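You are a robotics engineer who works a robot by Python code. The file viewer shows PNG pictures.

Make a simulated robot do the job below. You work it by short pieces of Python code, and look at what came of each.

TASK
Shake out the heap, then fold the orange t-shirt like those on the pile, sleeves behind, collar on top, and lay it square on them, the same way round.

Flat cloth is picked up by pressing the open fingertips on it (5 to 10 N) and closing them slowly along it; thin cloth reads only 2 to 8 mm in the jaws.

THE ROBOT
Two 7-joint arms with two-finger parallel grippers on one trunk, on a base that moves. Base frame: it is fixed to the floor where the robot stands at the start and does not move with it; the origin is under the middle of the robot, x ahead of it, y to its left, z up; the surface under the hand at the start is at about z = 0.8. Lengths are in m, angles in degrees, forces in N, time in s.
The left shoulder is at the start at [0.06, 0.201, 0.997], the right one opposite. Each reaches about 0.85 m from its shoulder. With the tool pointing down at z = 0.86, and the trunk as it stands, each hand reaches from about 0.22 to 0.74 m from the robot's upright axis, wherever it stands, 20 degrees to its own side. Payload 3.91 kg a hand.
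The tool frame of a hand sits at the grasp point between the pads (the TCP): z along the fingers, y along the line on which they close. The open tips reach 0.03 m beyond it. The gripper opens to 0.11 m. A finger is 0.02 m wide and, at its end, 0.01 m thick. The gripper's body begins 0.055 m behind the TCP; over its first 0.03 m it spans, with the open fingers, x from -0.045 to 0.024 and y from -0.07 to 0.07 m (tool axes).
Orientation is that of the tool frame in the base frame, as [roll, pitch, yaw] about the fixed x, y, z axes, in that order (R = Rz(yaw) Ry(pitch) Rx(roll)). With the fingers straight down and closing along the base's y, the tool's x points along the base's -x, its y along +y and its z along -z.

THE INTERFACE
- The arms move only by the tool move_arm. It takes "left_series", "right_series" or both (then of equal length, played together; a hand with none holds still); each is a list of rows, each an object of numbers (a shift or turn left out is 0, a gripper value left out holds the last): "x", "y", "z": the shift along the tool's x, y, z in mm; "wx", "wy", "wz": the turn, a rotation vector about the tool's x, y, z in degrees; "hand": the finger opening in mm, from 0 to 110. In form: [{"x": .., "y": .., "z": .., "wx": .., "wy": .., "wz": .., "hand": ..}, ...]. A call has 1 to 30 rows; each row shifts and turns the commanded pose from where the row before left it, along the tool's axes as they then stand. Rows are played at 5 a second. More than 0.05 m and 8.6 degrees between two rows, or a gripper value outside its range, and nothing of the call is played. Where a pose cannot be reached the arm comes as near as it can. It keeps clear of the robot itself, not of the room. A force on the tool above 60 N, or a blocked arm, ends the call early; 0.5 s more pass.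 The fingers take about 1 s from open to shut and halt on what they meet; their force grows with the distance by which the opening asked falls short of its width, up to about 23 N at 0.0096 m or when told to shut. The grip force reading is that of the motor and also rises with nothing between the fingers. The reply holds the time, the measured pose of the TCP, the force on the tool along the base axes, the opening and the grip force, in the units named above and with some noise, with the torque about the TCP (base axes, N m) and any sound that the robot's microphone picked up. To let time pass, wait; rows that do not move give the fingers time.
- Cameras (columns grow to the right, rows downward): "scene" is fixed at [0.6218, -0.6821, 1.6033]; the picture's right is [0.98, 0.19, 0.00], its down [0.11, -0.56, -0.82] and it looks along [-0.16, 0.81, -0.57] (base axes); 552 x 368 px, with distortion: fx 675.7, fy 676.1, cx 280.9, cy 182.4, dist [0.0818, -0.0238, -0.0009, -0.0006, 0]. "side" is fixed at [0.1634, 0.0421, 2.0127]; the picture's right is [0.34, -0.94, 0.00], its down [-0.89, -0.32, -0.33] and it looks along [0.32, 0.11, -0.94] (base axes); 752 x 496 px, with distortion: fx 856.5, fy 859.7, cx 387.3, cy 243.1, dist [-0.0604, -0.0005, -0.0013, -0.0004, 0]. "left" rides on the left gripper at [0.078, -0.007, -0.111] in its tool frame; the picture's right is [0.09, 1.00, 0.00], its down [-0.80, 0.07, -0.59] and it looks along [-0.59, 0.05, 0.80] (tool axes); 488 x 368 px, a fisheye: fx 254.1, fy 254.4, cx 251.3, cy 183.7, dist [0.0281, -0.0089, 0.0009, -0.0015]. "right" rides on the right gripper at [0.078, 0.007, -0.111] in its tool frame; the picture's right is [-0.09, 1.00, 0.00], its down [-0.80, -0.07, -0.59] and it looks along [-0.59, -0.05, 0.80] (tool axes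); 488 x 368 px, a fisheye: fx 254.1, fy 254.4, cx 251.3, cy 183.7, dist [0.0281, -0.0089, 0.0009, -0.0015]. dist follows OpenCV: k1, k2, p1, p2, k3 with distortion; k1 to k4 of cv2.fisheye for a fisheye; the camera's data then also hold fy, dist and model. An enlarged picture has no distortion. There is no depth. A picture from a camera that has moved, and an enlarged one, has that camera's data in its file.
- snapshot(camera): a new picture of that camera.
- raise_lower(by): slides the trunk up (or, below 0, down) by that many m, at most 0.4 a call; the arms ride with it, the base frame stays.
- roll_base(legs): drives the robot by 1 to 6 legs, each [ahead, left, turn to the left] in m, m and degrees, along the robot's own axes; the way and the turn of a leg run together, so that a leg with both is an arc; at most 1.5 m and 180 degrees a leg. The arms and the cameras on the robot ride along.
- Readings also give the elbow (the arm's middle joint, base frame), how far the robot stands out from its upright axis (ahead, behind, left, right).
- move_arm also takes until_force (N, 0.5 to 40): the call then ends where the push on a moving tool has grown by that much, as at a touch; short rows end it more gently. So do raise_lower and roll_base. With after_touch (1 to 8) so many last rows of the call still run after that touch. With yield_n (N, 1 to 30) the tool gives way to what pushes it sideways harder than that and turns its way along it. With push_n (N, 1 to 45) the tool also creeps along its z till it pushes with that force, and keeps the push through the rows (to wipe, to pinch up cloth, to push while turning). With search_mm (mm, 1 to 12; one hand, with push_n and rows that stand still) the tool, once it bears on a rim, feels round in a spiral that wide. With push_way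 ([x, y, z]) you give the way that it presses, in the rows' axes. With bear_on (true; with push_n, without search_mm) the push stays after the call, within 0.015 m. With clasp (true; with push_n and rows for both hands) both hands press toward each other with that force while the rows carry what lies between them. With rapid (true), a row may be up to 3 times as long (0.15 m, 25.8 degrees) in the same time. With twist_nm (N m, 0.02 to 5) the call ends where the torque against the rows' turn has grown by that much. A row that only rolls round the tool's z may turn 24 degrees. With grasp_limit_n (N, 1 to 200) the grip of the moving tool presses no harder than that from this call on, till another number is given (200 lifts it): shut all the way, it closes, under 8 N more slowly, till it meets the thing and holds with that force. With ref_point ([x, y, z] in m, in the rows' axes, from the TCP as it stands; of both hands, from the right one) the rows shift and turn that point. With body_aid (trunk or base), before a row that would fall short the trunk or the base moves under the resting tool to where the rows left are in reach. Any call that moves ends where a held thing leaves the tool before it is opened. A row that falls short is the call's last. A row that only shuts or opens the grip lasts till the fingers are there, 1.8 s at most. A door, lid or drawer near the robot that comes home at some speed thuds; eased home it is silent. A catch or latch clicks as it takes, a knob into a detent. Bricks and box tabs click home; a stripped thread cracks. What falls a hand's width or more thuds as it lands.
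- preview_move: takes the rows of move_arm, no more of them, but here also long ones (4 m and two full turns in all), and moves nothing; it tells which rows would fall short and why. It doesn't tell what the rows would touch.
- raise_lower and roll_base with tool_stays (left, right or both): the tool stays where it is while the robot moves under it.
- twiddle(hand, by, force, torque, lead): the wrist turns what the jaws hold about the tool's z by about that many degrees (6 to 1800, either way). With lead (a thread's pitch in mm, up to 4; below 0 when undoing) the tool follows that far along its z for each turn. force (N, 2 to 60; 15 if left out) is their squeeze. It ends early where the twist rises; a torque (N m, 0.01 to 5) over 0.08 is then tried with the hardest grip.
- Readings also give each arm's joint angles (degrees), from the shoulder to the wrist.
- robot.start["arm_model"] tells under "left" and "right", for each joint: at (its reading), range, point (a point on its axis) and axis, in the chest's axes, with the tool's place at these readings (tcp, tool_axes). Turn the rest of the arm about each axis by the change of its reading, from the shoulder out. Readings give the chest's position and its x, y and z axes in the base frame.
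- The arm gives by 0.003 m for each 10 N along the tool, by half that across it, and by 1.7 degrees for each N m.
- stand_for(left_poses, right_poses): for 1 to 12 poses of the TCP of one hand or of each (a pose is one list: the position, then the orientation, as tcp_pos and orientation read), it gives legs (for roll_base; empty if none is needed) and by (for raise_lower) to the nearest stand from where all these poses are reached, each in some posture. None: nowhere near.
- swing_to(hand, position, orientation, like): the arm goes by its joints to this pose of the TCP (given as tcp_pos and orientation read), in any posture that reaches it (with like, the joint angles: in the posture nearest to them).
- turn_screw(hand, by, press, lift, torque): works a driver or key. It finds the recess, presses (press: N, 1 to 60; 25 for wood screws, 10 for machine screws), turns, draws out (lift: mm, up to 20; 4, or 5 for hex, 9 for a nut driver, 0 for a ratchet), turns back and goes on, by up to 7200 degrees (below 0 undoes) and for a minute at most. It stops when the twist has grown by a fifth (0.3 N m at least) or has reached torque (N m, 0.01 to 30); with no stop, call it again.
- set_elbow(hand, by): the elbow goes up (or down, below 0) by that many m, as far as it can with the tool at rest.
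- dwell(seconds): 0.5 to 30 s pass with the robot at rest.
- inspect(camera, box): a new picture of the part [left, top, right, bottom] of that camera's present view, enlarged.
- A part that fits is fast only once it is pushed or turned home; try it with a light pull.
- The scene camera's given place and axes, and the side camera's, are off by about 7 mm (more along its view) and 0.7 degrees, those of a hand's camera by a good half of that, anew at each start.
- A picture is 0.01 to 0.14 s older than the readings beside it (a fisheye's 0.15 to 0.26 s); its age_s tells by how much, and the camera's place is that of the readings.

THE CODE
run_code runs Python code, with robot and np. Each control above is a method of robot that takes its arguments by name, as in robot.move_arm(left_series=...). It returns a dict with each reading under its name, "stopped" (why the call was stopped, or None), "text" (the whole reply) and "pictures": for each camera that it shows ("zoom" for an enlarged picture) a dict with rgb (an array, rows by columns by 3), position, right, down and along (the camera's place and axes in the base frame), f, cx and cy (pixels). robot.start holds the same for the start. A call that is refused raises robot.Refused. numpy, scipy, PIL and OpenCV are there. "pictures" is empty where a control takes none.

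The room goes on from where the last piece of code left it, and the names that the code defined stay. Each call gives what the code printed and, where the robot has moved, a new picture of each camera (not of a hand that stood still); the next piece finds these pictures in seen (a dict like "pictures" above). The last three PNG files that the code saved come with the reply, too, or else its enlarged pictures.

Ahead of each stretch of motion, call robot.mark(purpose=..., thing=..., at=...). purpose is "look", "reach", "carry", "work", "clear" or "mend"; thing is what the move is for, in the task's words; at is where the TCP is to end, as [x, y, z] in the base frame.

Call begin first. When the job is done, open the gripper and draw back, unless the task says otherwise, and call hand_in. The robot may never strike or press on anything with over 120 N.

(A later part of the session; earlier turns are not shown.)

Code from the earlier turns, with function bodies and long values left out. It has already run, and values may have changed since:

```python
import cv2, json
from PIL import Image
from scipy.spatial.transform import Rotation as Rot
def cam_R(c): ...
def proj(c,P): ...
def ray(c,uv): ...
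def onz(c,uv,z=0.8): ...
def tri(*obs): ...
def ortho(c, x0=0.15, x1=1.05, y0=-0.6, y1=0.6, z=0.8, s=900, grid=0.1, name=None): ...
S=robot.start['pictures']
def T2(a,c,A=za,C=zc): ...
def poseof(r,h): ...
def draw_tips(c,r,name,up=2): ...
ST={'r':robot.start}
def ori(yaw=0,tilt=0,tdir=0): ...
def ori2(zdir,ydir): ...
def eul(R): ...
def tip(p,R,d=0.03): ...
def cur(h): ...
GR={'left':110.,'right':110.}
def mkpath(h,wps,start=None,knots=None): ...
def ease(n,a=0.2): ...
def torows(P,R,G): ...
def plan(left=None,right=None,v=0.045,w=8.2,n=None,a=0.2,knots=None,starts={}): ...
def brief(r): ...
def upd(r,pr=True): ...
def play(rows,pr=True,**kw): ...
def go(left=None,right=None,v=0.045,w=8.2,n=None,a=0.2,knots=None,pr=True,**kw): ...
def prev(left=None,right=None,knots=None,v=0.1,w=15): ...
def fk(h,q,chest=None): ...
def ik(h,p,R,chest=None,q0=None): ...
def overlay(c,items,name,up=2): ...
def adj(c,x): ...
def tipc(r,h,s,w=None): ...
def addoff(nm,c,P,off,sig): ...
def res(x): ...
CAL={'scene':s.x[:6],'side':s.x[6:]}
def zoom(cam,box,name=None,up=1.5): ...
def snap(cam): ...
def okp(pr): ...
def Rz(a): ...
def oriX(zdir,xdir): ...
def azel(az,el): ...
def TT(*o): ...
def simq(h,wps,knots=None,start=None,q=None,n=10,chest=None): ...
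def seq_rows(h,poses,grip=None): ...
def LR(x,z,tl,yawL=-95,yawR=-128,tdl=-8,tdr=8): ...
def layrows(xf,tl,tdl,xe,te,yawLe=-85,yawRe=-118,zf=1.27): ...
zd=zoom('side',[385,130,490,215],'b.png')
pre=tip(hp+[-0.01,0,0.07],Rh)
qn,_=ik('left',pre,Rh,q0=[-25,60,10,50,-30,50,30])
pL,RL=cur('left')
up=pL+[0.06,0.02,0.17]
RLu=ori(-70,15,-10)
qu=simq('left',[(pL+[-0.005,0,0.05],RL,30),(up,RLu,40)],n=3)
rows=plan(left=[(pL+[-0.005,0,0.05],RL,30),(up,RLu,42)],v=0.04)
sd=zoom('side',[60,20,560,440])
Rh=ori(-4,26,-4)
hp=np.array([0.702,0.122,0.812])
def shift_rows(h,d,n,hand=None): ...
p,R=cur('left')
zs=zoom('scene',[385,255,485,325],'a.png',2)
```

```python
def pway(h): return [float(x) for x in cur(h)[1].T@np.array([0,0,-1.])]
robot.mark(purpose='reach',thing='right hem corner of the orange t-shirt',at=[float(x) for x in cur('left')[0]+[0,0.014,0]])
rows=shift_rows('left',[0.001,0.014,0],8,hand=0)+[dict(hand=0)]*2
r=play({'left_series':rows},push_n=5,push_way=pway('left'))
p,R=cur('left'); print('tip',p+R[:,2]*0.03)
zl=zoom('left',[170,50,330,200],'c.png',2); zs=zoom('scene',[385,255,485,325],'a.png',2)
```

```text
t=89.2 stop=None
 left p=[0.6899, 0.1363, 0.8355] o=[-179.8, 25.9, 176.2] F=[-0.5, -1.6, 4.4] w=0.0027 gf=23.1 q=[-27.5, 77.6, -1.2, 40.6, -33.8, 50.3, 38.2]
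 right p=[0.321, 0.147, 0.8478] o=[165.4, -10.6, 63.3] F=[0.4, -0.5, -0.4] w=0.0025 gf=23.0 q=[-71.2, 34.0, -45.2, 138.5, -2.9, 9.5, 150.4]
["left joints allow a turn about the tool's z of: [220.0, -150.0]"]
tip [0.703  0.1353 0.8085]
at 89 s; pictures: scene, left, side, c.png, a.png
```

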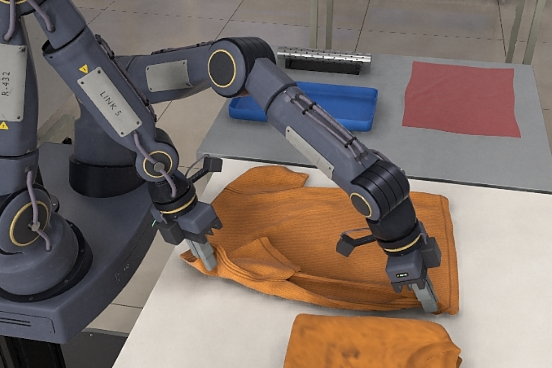

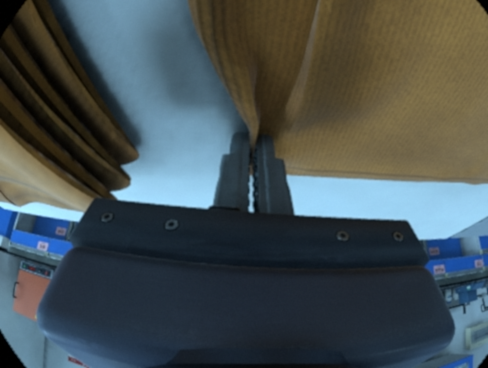

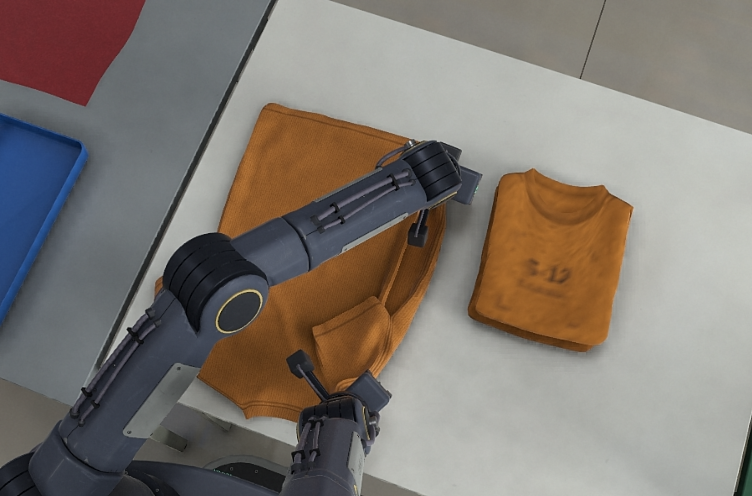

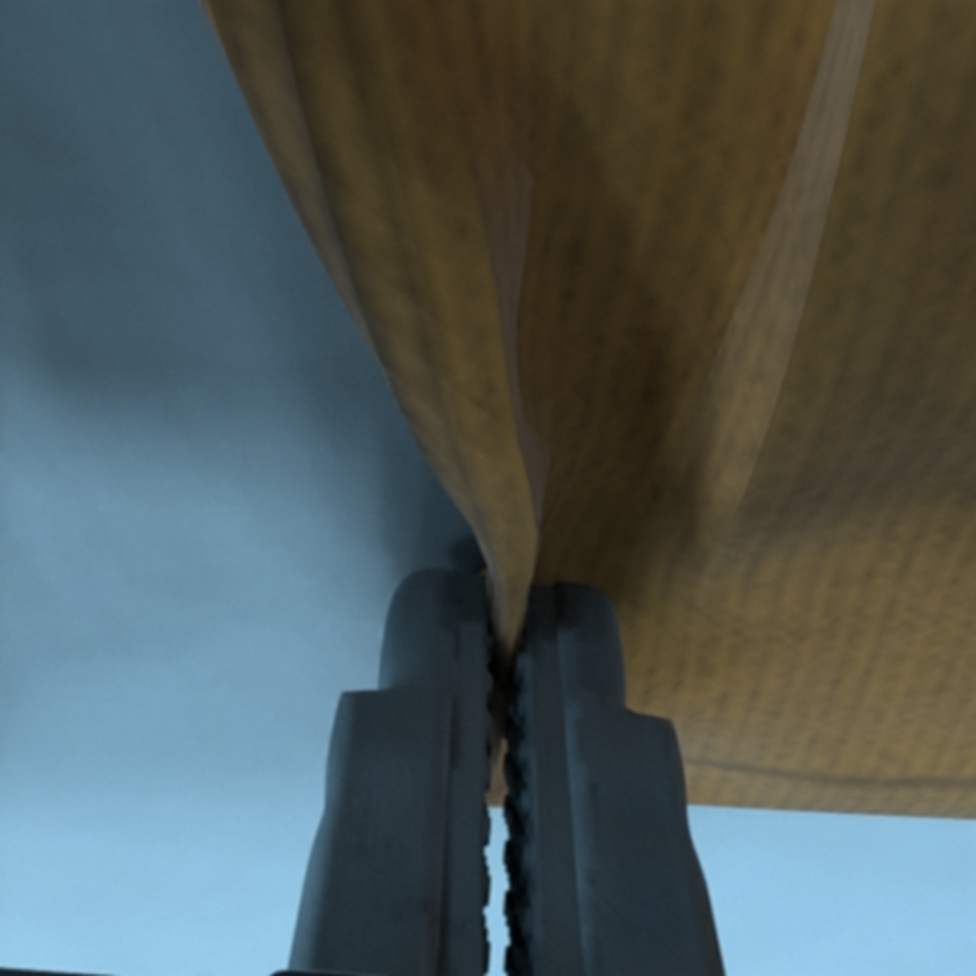

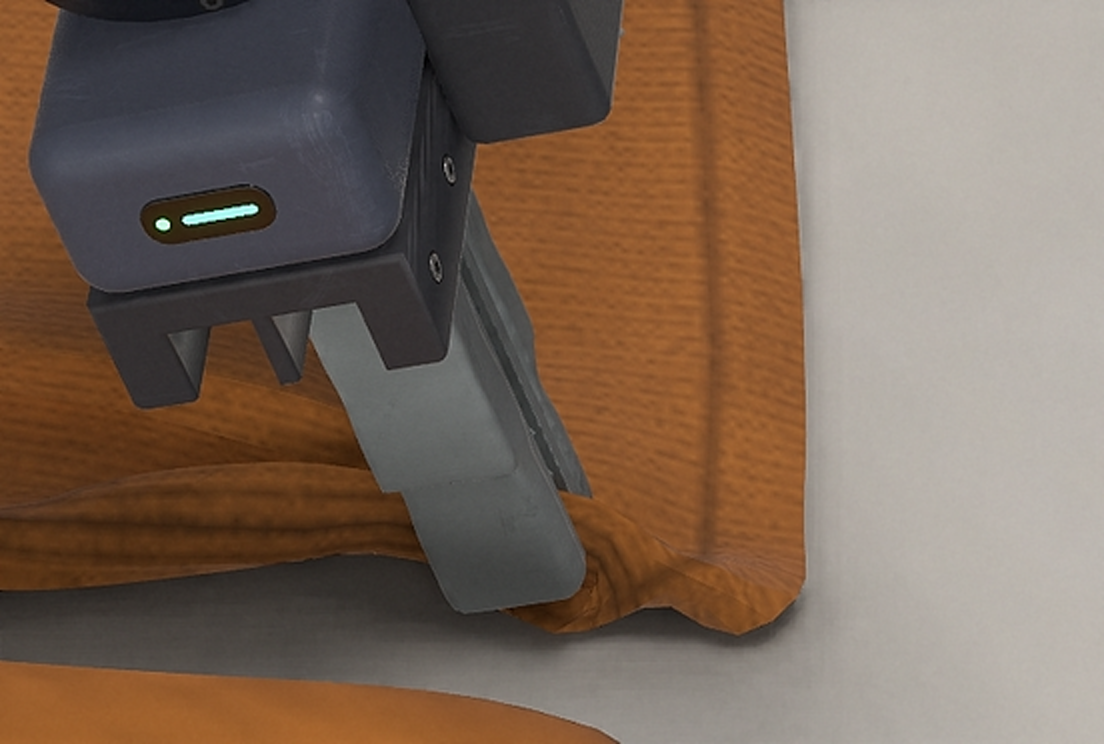

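```python
def Rx(a): return Rot.from_euler('x',a,degrees=True).as_matrix()
def Ry(a): return Rot.from_euler('y',a,degrees=True).as_matrix()
def W(p,R,g=None): return (tip(p,R),R,g)
wl=[W([0.705,0.148,0.838],Rx(-5)@Rh),W([0.705,0.185,0.850],Rx(-22)@Rh),W([0.703,0.218,0.832],Rx(-38)@Rh)]
wr=[W([0.329,0.155,0.838],ori(-112,18,8)),W([0.327,0.172,0.845],ori(-102,18,8)),W([0.327,0.188,0.828],ori(-92,18,5))]
kn=[0,.3,.65,1]
pr=prev(left=wl,right=wr,knots=kn,v=0.03)
if okp(pr):
    robot.mark(purpose='work',thing='orange t-shirt: fold its right side and sleeve onto the back',at=[float(x) for x in wl[-1][0]])
    r=go(left=wl,right=wr,knots=kn,v=0.016,w=6)
    za=zoom('scene',[160,150,480,330],'a.png',2)
    zl=zoom('left',[100,0,400,210],'c.png',2)
    zr=zoom('right',[100,0,488,210],'b.png',2)
```

```text
every row is in reach
t=92.5 stop=None
 left p=[0.6899, 0.2364, 0.8496] o=[-138.6, 22.6, -166.3] F=[0.3, 0.2, -2.4] w=0.0027 gf=22.8 q=[7.2, 64.5, 28.1, 66.6, -17.6, 24.8, 13.8]
 right p=[0.319, 0.1894, 0.856] o=[162.3, -2.4, 88.3] F=[0.4, -0.4, -0.5] w=0.0025 gf=23.1 q=[-75.6, 36.2, -40.6, 133.8, -9.9, 15.2, 139.7]
["left joints allow a turn about the tool's z of: [210.0, -200.0]", "right joints allow a turn about the tool's z of: [80.0, -360.0]"]
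at 95 s; pictures: scene, right, left, side, a.png, c.png, b.png
```

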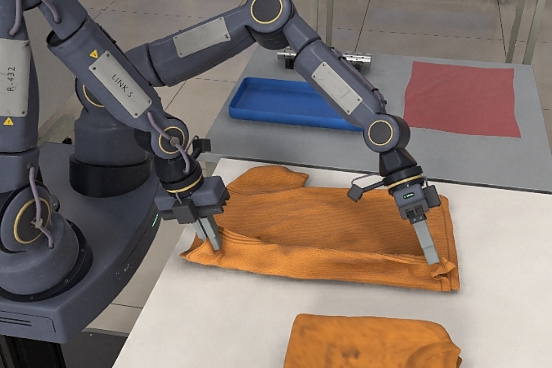

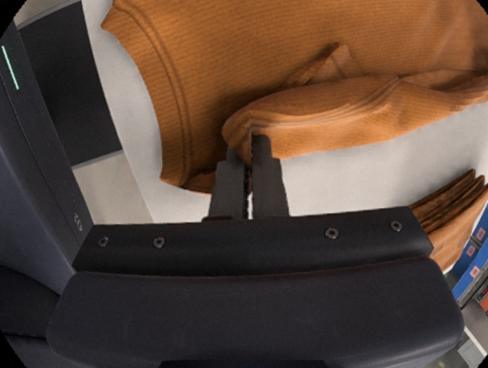

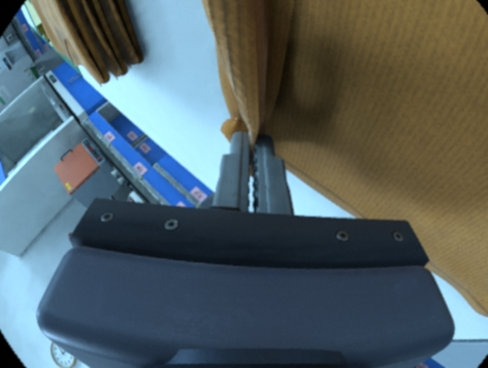

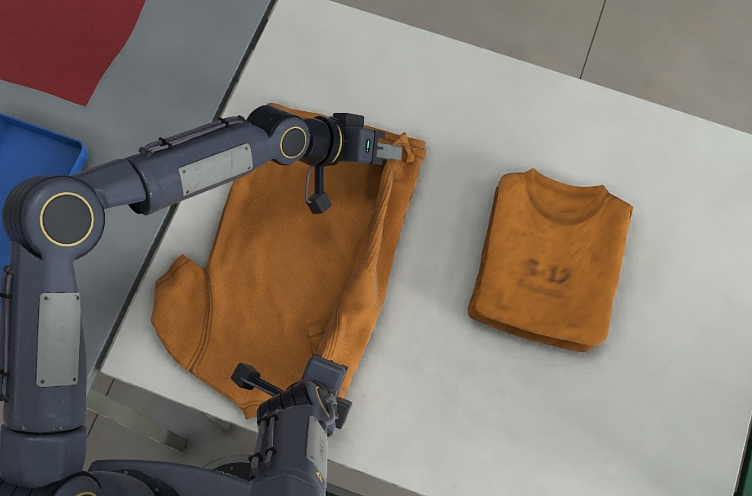

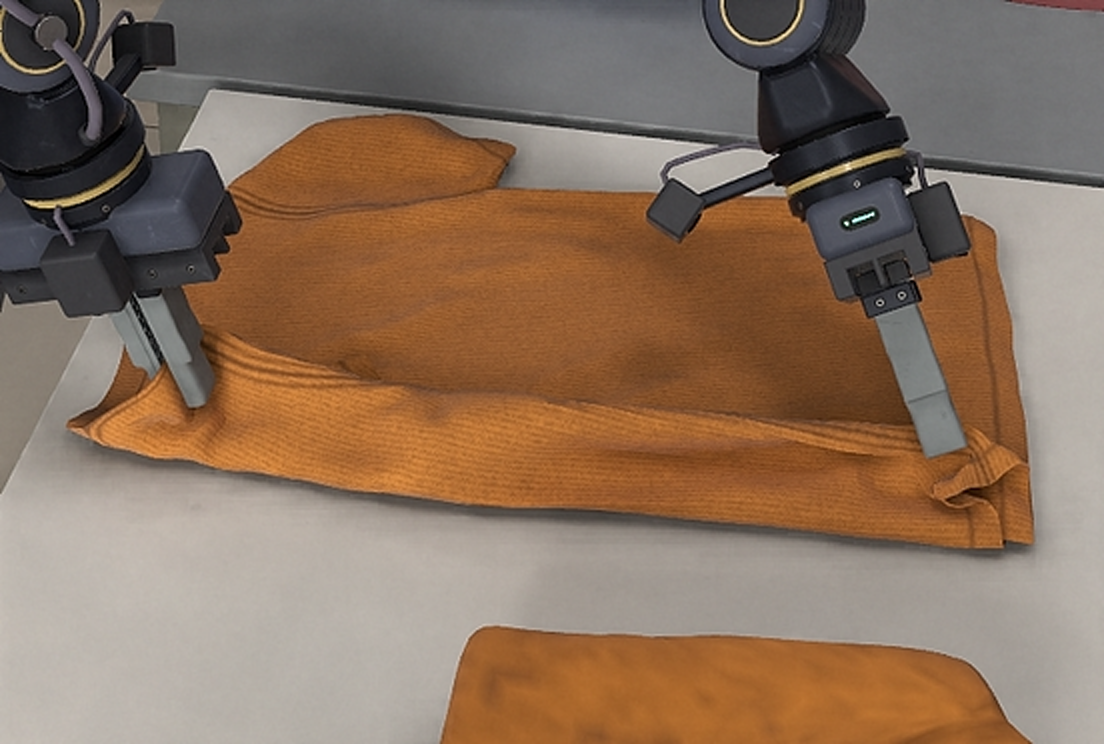

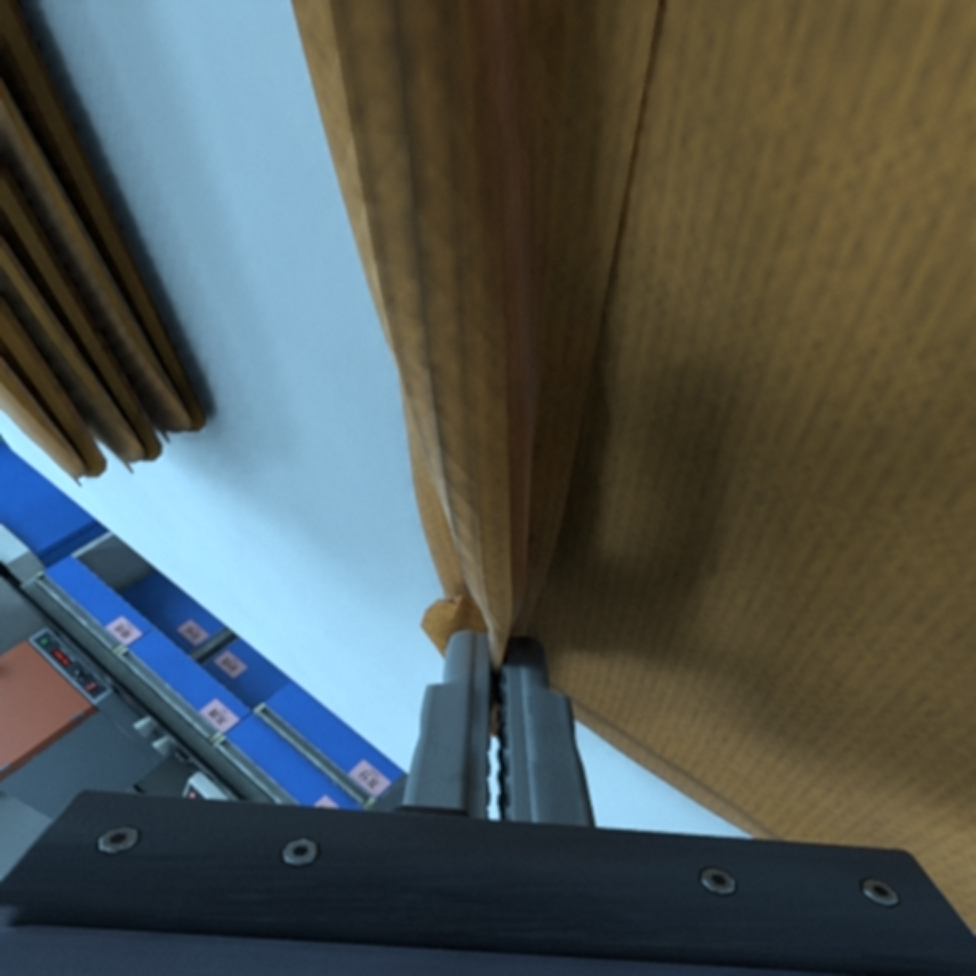

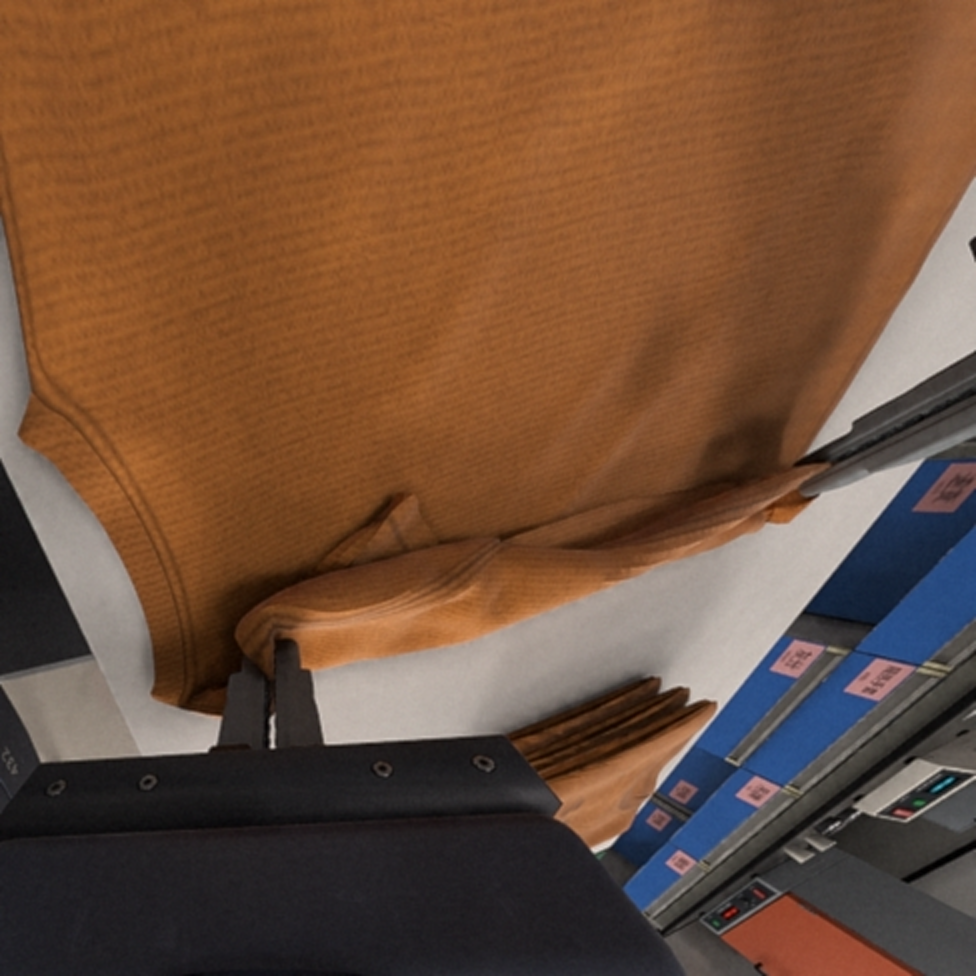

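```python
def look(name='b.png',z=0.805,x0=0.22,x1=0.8,y0=0.03,y1=0.55,s=1700):
    uv=proj(adj(S['side'],CAL['side']),np.array([[x,y,z] for x in (x0,x1) for y in (y0,y1)]))
    b=[max(0,uv[:,0].min()),max(0,uv[:,1].min()),min(752,uv[:,0].max()),min(496,uv[:,1].max())]
    # tiles for a sharper map
    out=None
    mx=(b[0]+b[2])/2; my=(b[1]+b[3])/2
    for bb in ([b[0],b[1],mx+6,my+6],[mx-6,b[1],b[2],my+6],[b[0],my-6,mx+6,b[3]],[mx-6,my-6,b[2],b[3]]):
        c=zoom('side',bb); c=dict(c); im=c['rgb'].copy(); im[:2]=0; im[-2:]=0; im[:,:2]=0; im[:,-2:]=0; c['rgb']=im
        o=ortho(c,x0,x1,y0,y1,z=z,s=s,grid=0)
        m=cv2.erode((o.sum(2)>0).astype(np.uint8),np.ones((9,9),np.uint8))>0
        if out is None: out=np.zeros_like(o)
        out[m]=o[m]
    raw=out.copy(); ov=out.copy(); H,Wd=out.shape[:2]
    for x in np.arange(np.ceil(x0/.05)*.05,x1,.05):
        v=int((x1-x)*s); cv2.line(ov,(0,v),(Wd,v),(0,0,255),1)
        for t in (ov,out): cv2.putText(t,'%.2f'%x,(2,v-2),0,0.45,(0,0,255),1)
    for y in np.arange(np.ceil(y0/.05)*.05,y1,.05):
        u=int((y1-y)*s); cv2.line(ov,(u,0),(u,H),(0,0,255),1)
        for t in (ov,out): cv2.putText(t,'%.2f'%y,(u+2,12),0,0.45,(0,0,255),1)
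    Image.fromarray(cv2.addWeighted(out,.7,ov,.3,0)).save(name); return raw
look('b.png'); zs=zoom('scene',[400,240,480,300],'a.png',2); zs2=zoom('scene',[170,200,300,290],'c.png',2)
```

```text
at 100 s; pictures: b.png, a.png, c.png
```

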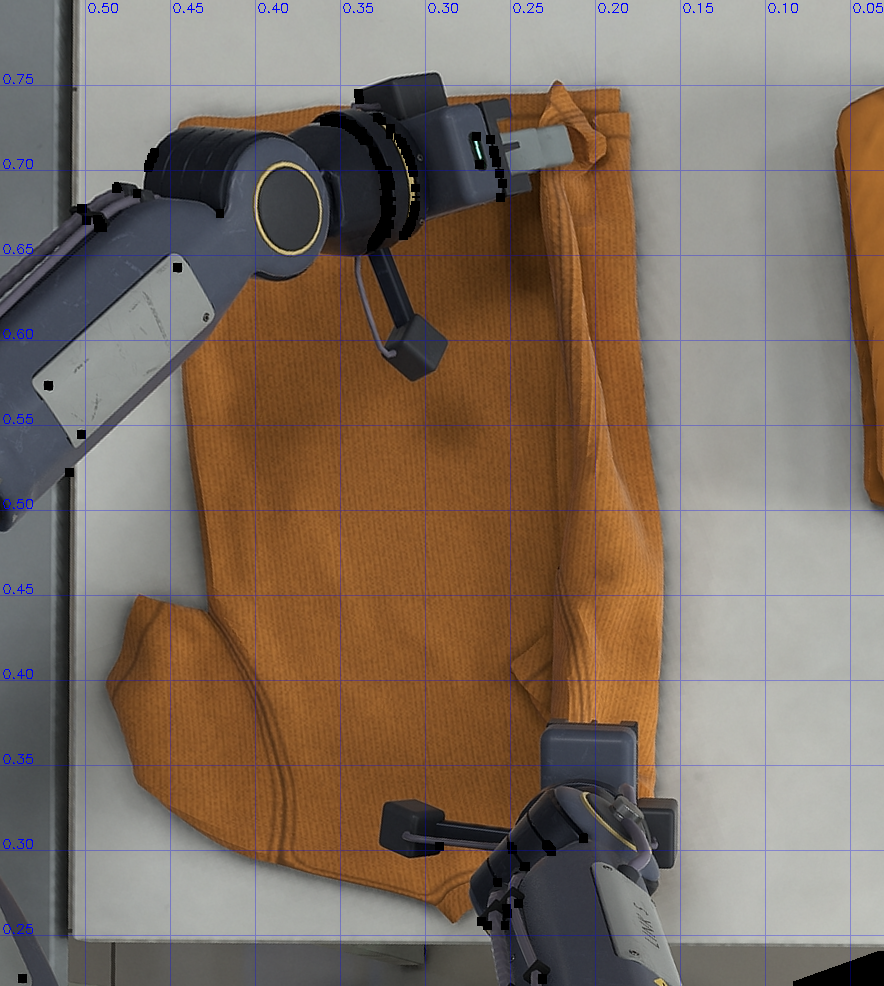

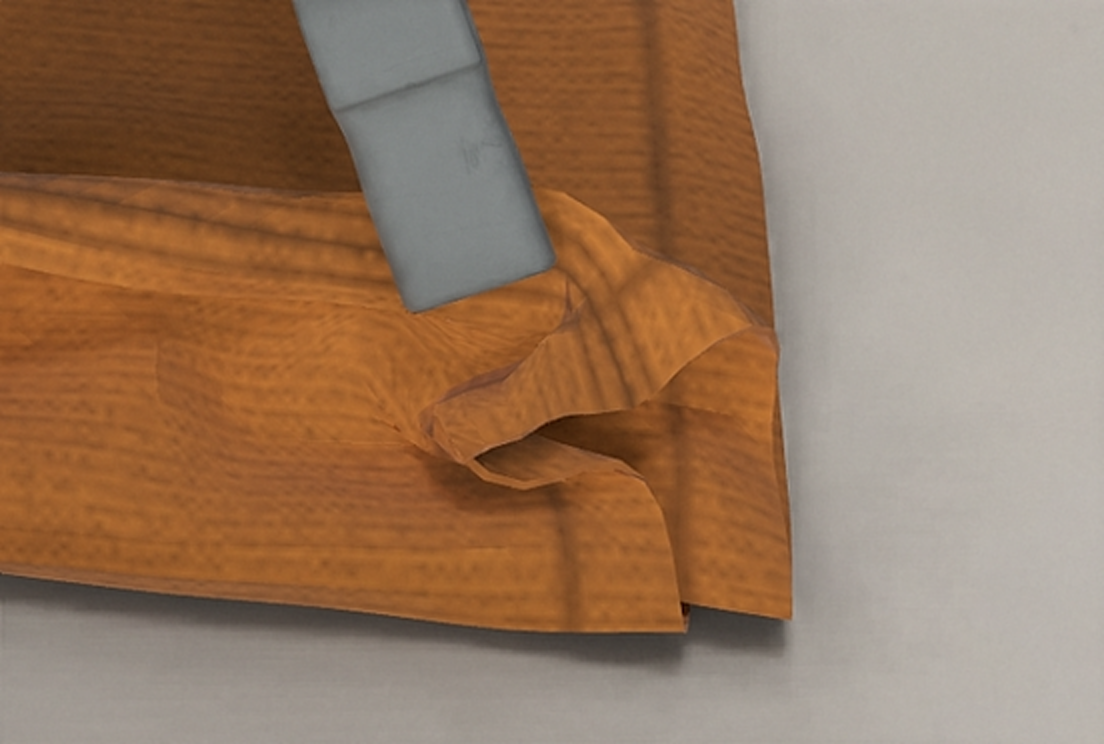

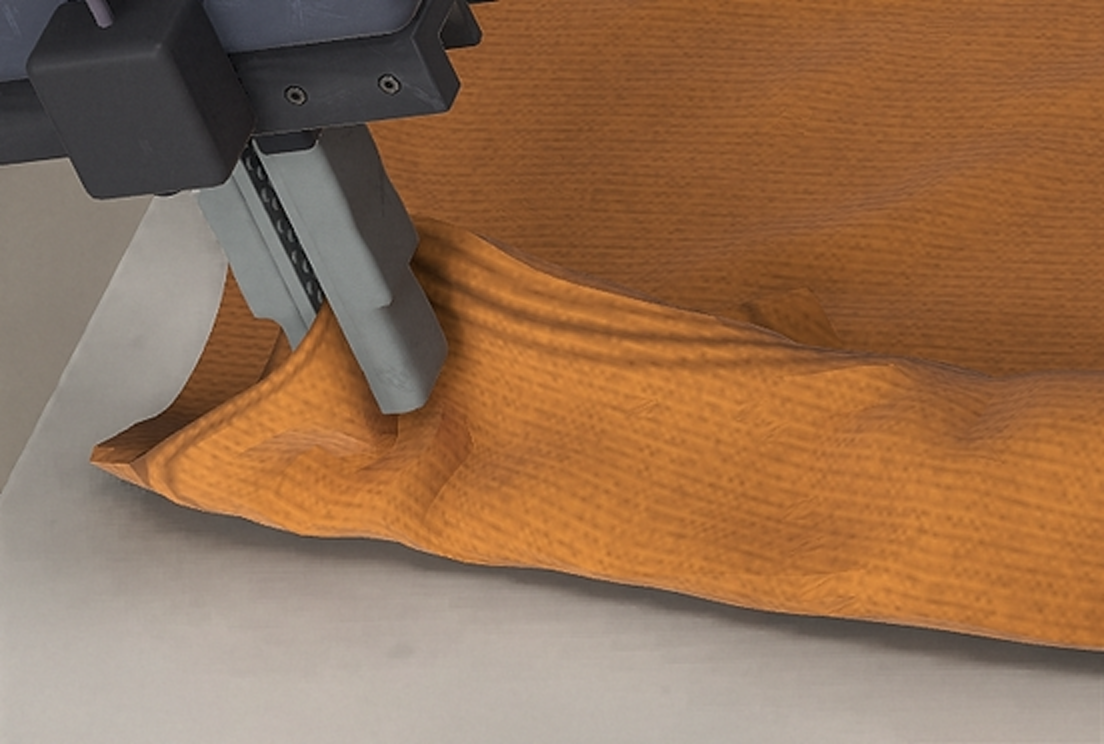

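```python
Rl2=Rx(-42)@Rh
wl=[W([0.703,0.230,0.819],Rl2)]
wr=[W([0.329,0.170,0.817],ori(-92,18,5))]
robot.mark(purpose='work',thing='orange t-shirt: lay the right flap flat',at=[float(x) for x in wl[-1][0]])
r=go(left=wl,right=wr,v=0.008,pr=False)
robot.mark(purpose='clear',thing='right hem corner of the orange t-shirt',at=[0.66,0.32,0.91])
rows=plan(left=[W([0.70,0.262,0.826],Rl2,22),W([0.675,0.31,0.89],Rx(-30)@Rh,30)],v=0.025)
for x in rows['left_series'][:3]: x['hand']=22
rows['left_series']=[dict(hand=22)]+rows['left_series']
r=play(rows)
look('b.png'); za=zoom('scene',[160,150,480,330],'a.png',2)
```

```text
t=103.7 stop=None
 left p=[0.662, 0.3246, 0.913] o=[-146.8, 24.3, -169.3] F=[0.5, -0.4, -2.2] w=0.0293 gf=0.0 q=[11.8, 49.3, 26.5, 75.2, -18.7, 32.3, 13.4]
 right p=[0.3194, 0.1689, 0.846] o=[162.2, -1.9, 88.3] F=[0.4, -0.4, -0.4] w=0.0025 gf=23.0 q=[-72.9, 36.5, -41.6, 136.3, -11.0, 11.6, 137.7]
["left joints allow a turn about the tool's z of: [210.0, -200.0]"]
at 104 s; pictures: scene, right, left, side, b.png, a.png
```

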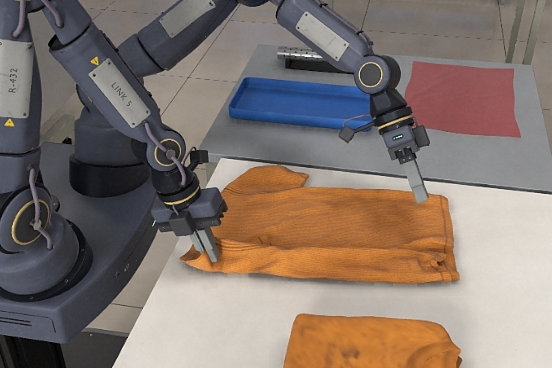

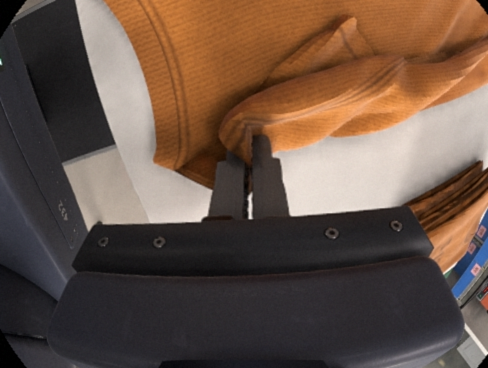

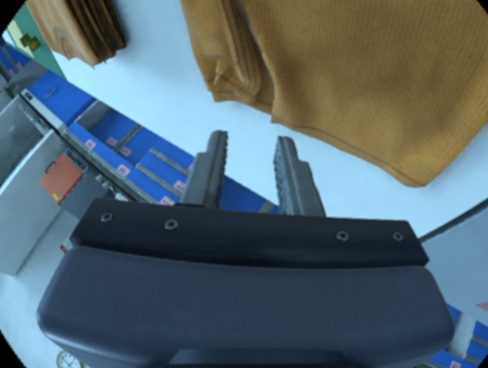

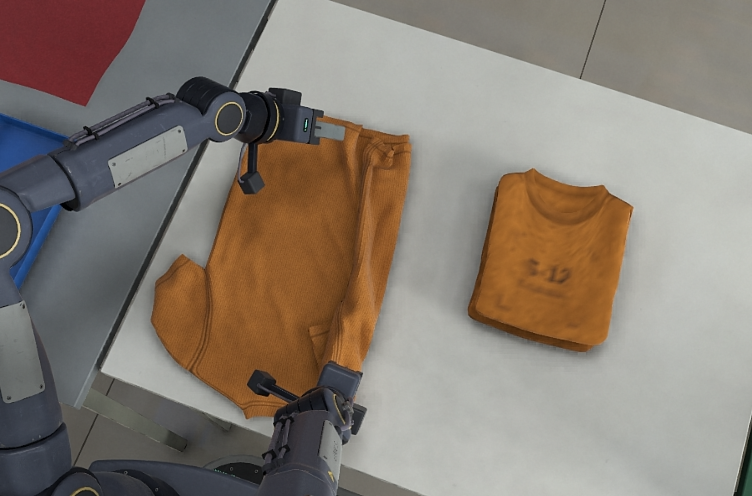

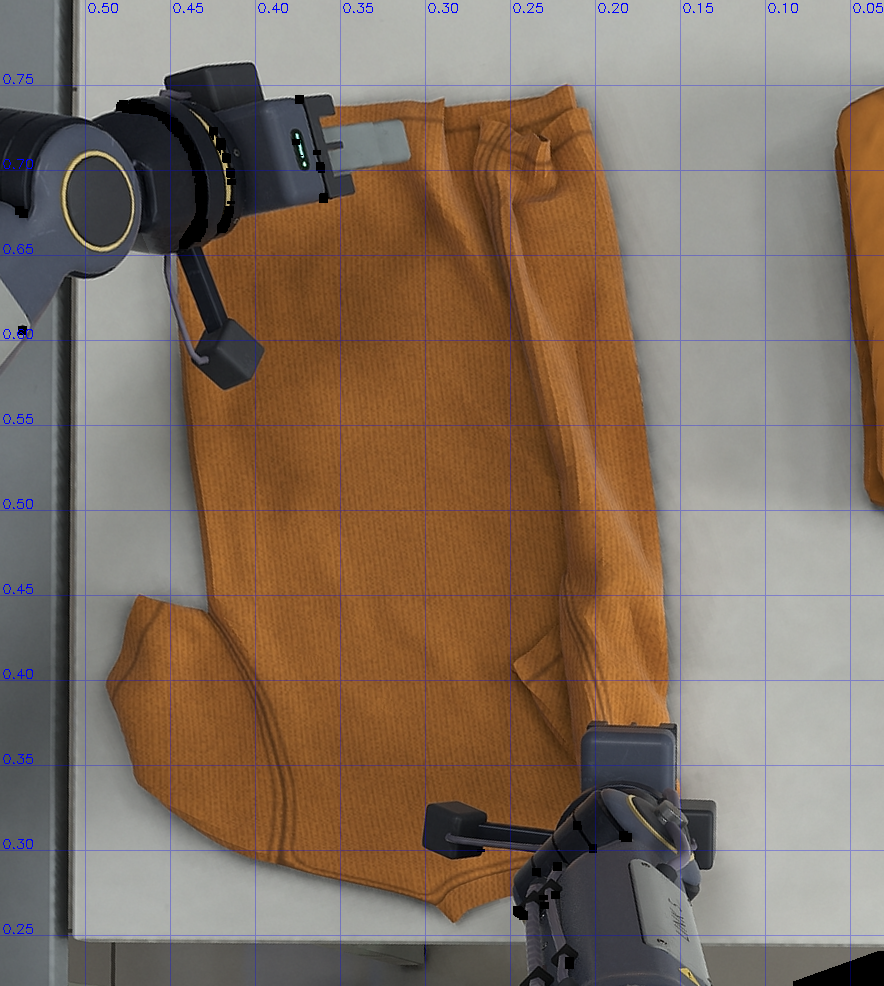

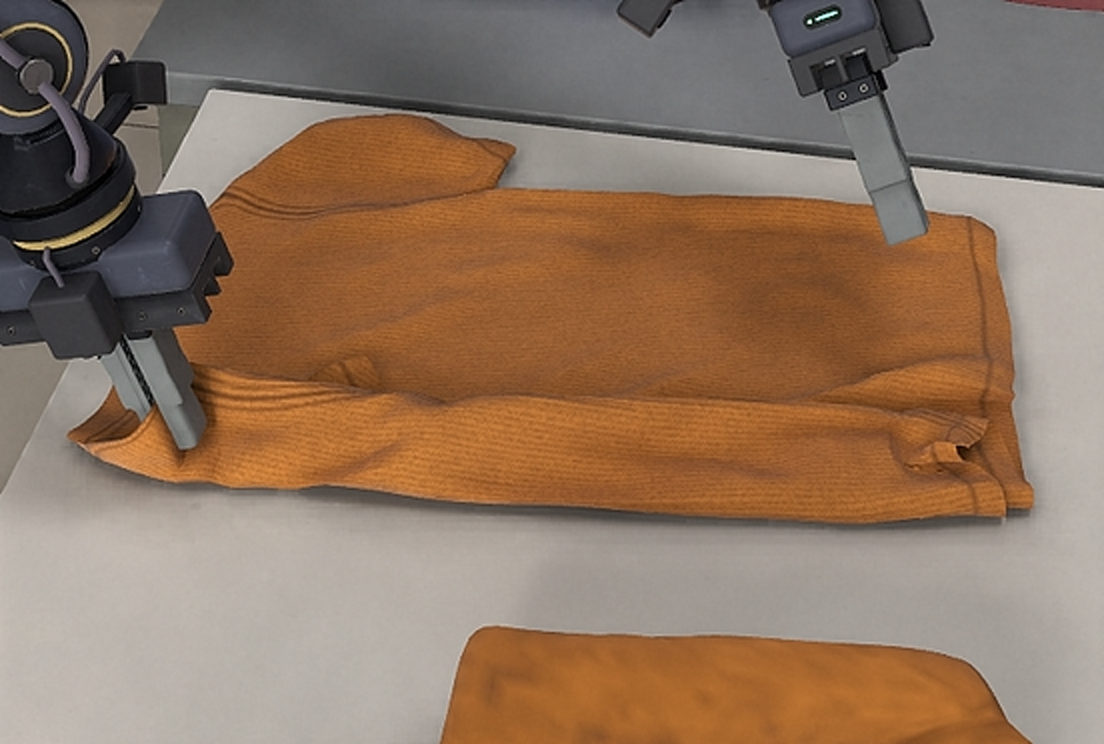

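```python
zr=zoom('right',[220,0,420,150],'a.png',2)
zd=zoom('side',[285,290,390,375],'b.png')
zs=zoom('scene',[215,215,305,275],'c.png',2)
```

```text
at 104 s; pictures: a.png, b.png, c.png
```

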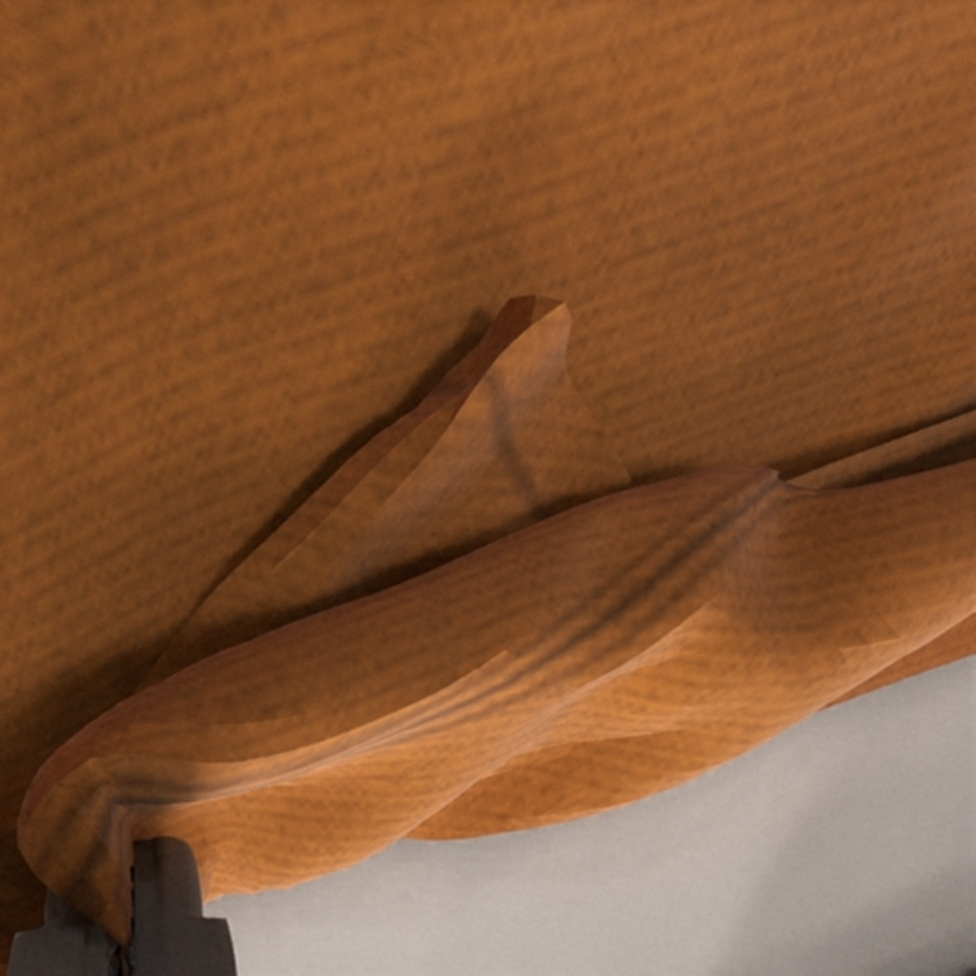

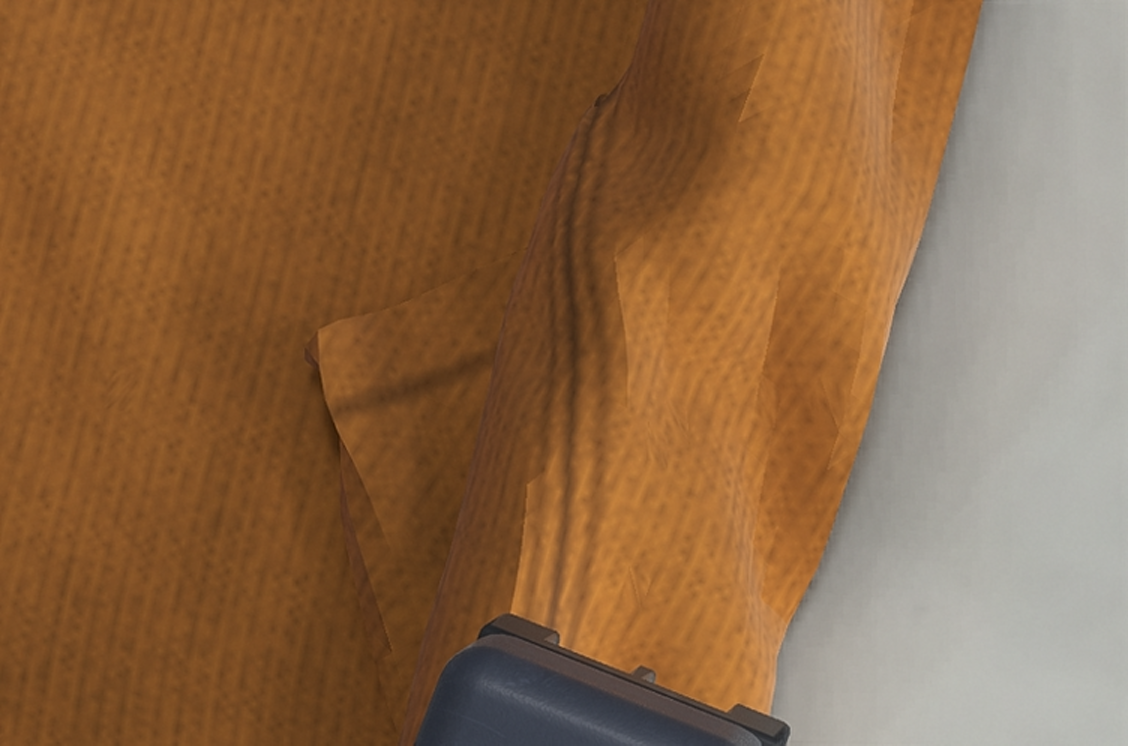

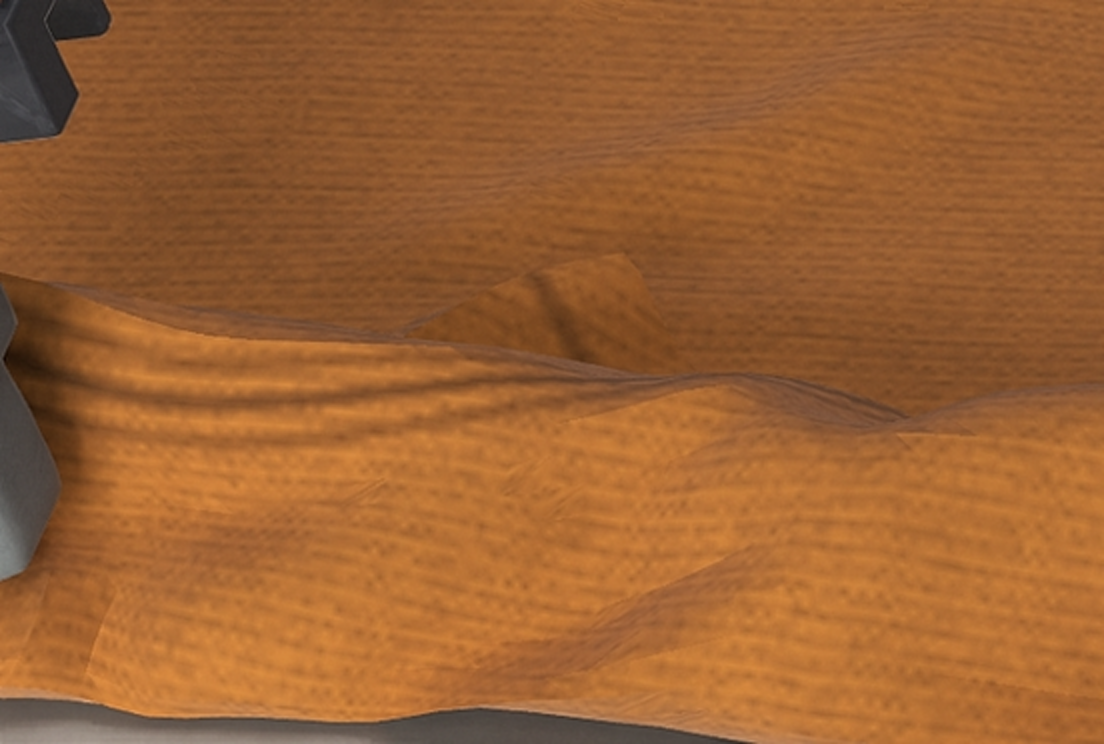

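```python
print('tip',TT((zr,(565,303),2),(zd,(320,332),1.5),(zs,(622,254),2)))
print('tip low',TT((zr,(508,299),2),(zd,(306,353),1.5)))
print('armpit',TT((zr,(775,472),2),(zd,(600,100),1.5)))
print('hemline at edge',TT((zr,(490,370),2),(zd,(332,412),1.5),(zs,(535,272),2)))
pR,RRc=cur('right')
Rs=ori(-90,5,0)
Rsl=ori(-35,10,-20)
wr=[(pR+[-0.008,0.004,0.045],RRc,24),W([0.36,0.21,0.895],ori(-90,12,0),36),W([0.40,0.236,0.87],Rs,40)]
wl=[W([0.58,0.44,0.93],ori(-15,20,-20),40),W([0.47,0.52,0.93],ori(-25,15,-20),45),W([0.43,0.53,0.92],Rsl,45)]
pr=prev(left=wl,right=wr,knots=[0,.35,.7,1],v=0.04)
if okp(pr):
    robot.mark(purpose='reach',thing='sleeves of the orange t-shirt',at=[float(x) for x in wr[-1][0]])
    rows=plan(left=wl,right=wr,knots=[0,.35,.7,1],v=0.04,w=7)
    for x in rows['right_series'][:4]: x['hand']=24
    rows['right_series']=[dict(hand=24)]*2+rows['right_series']; rows['left_series']=rows['left_series']+[dict(hand=45)]*2
    r=play(rows)
    za=zoom('scene',[160,130,340,300],'a.png',2); zr=zoom('right',[130,20,370,210],'c.png',2); zl=zoom('left',[130,0,370,210],'b.png',2)
```

```text
tip (array([0.4059, 0.2459, 0.8202]), array([0.001 , 0.0012, 0.0003]))
tip low (array([0.4047, 0.2482, 0.808 ]), array([0.0005, 0.0005]))
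armpit (array([0.4598, 0.2172, 0.8151]), array([0.0007, 0.0007]))
hemline at edge (array([0.3942, 0.2393, 0.8202]), array([0.001 , 0.0012, 0.0004]))
every row is in reach
t=108.4 stop=None
 left p=[0.4263, 0.5331, 0.9503] o=[177.4, 9.6, 144.7] F=[-0.1, -0.6, -0.2] w=0.0445 gf=0.0 q=[30.8, 11.1, 24.1, 107.7, -24.8, 52.8, -30.8]
 right p=[0.3971, 0.2359, 0.9004] o=[174.5, 0.2, 90.2] F=[0.2, -0.3, 0.0] w=0.0403 gf=0.0 q=[-60.5, 40.4, -32.0, 105.3, 0.3, 45.7, 122.5]
["left joints allow a turn about the tool's z of: [170.0, -210.0]", "right joints allow a turn about the tool's z of: [100.0, -340.0]"]
at 108 s; pictures: scene, right, left, side, a.png, c.png, b.png
```

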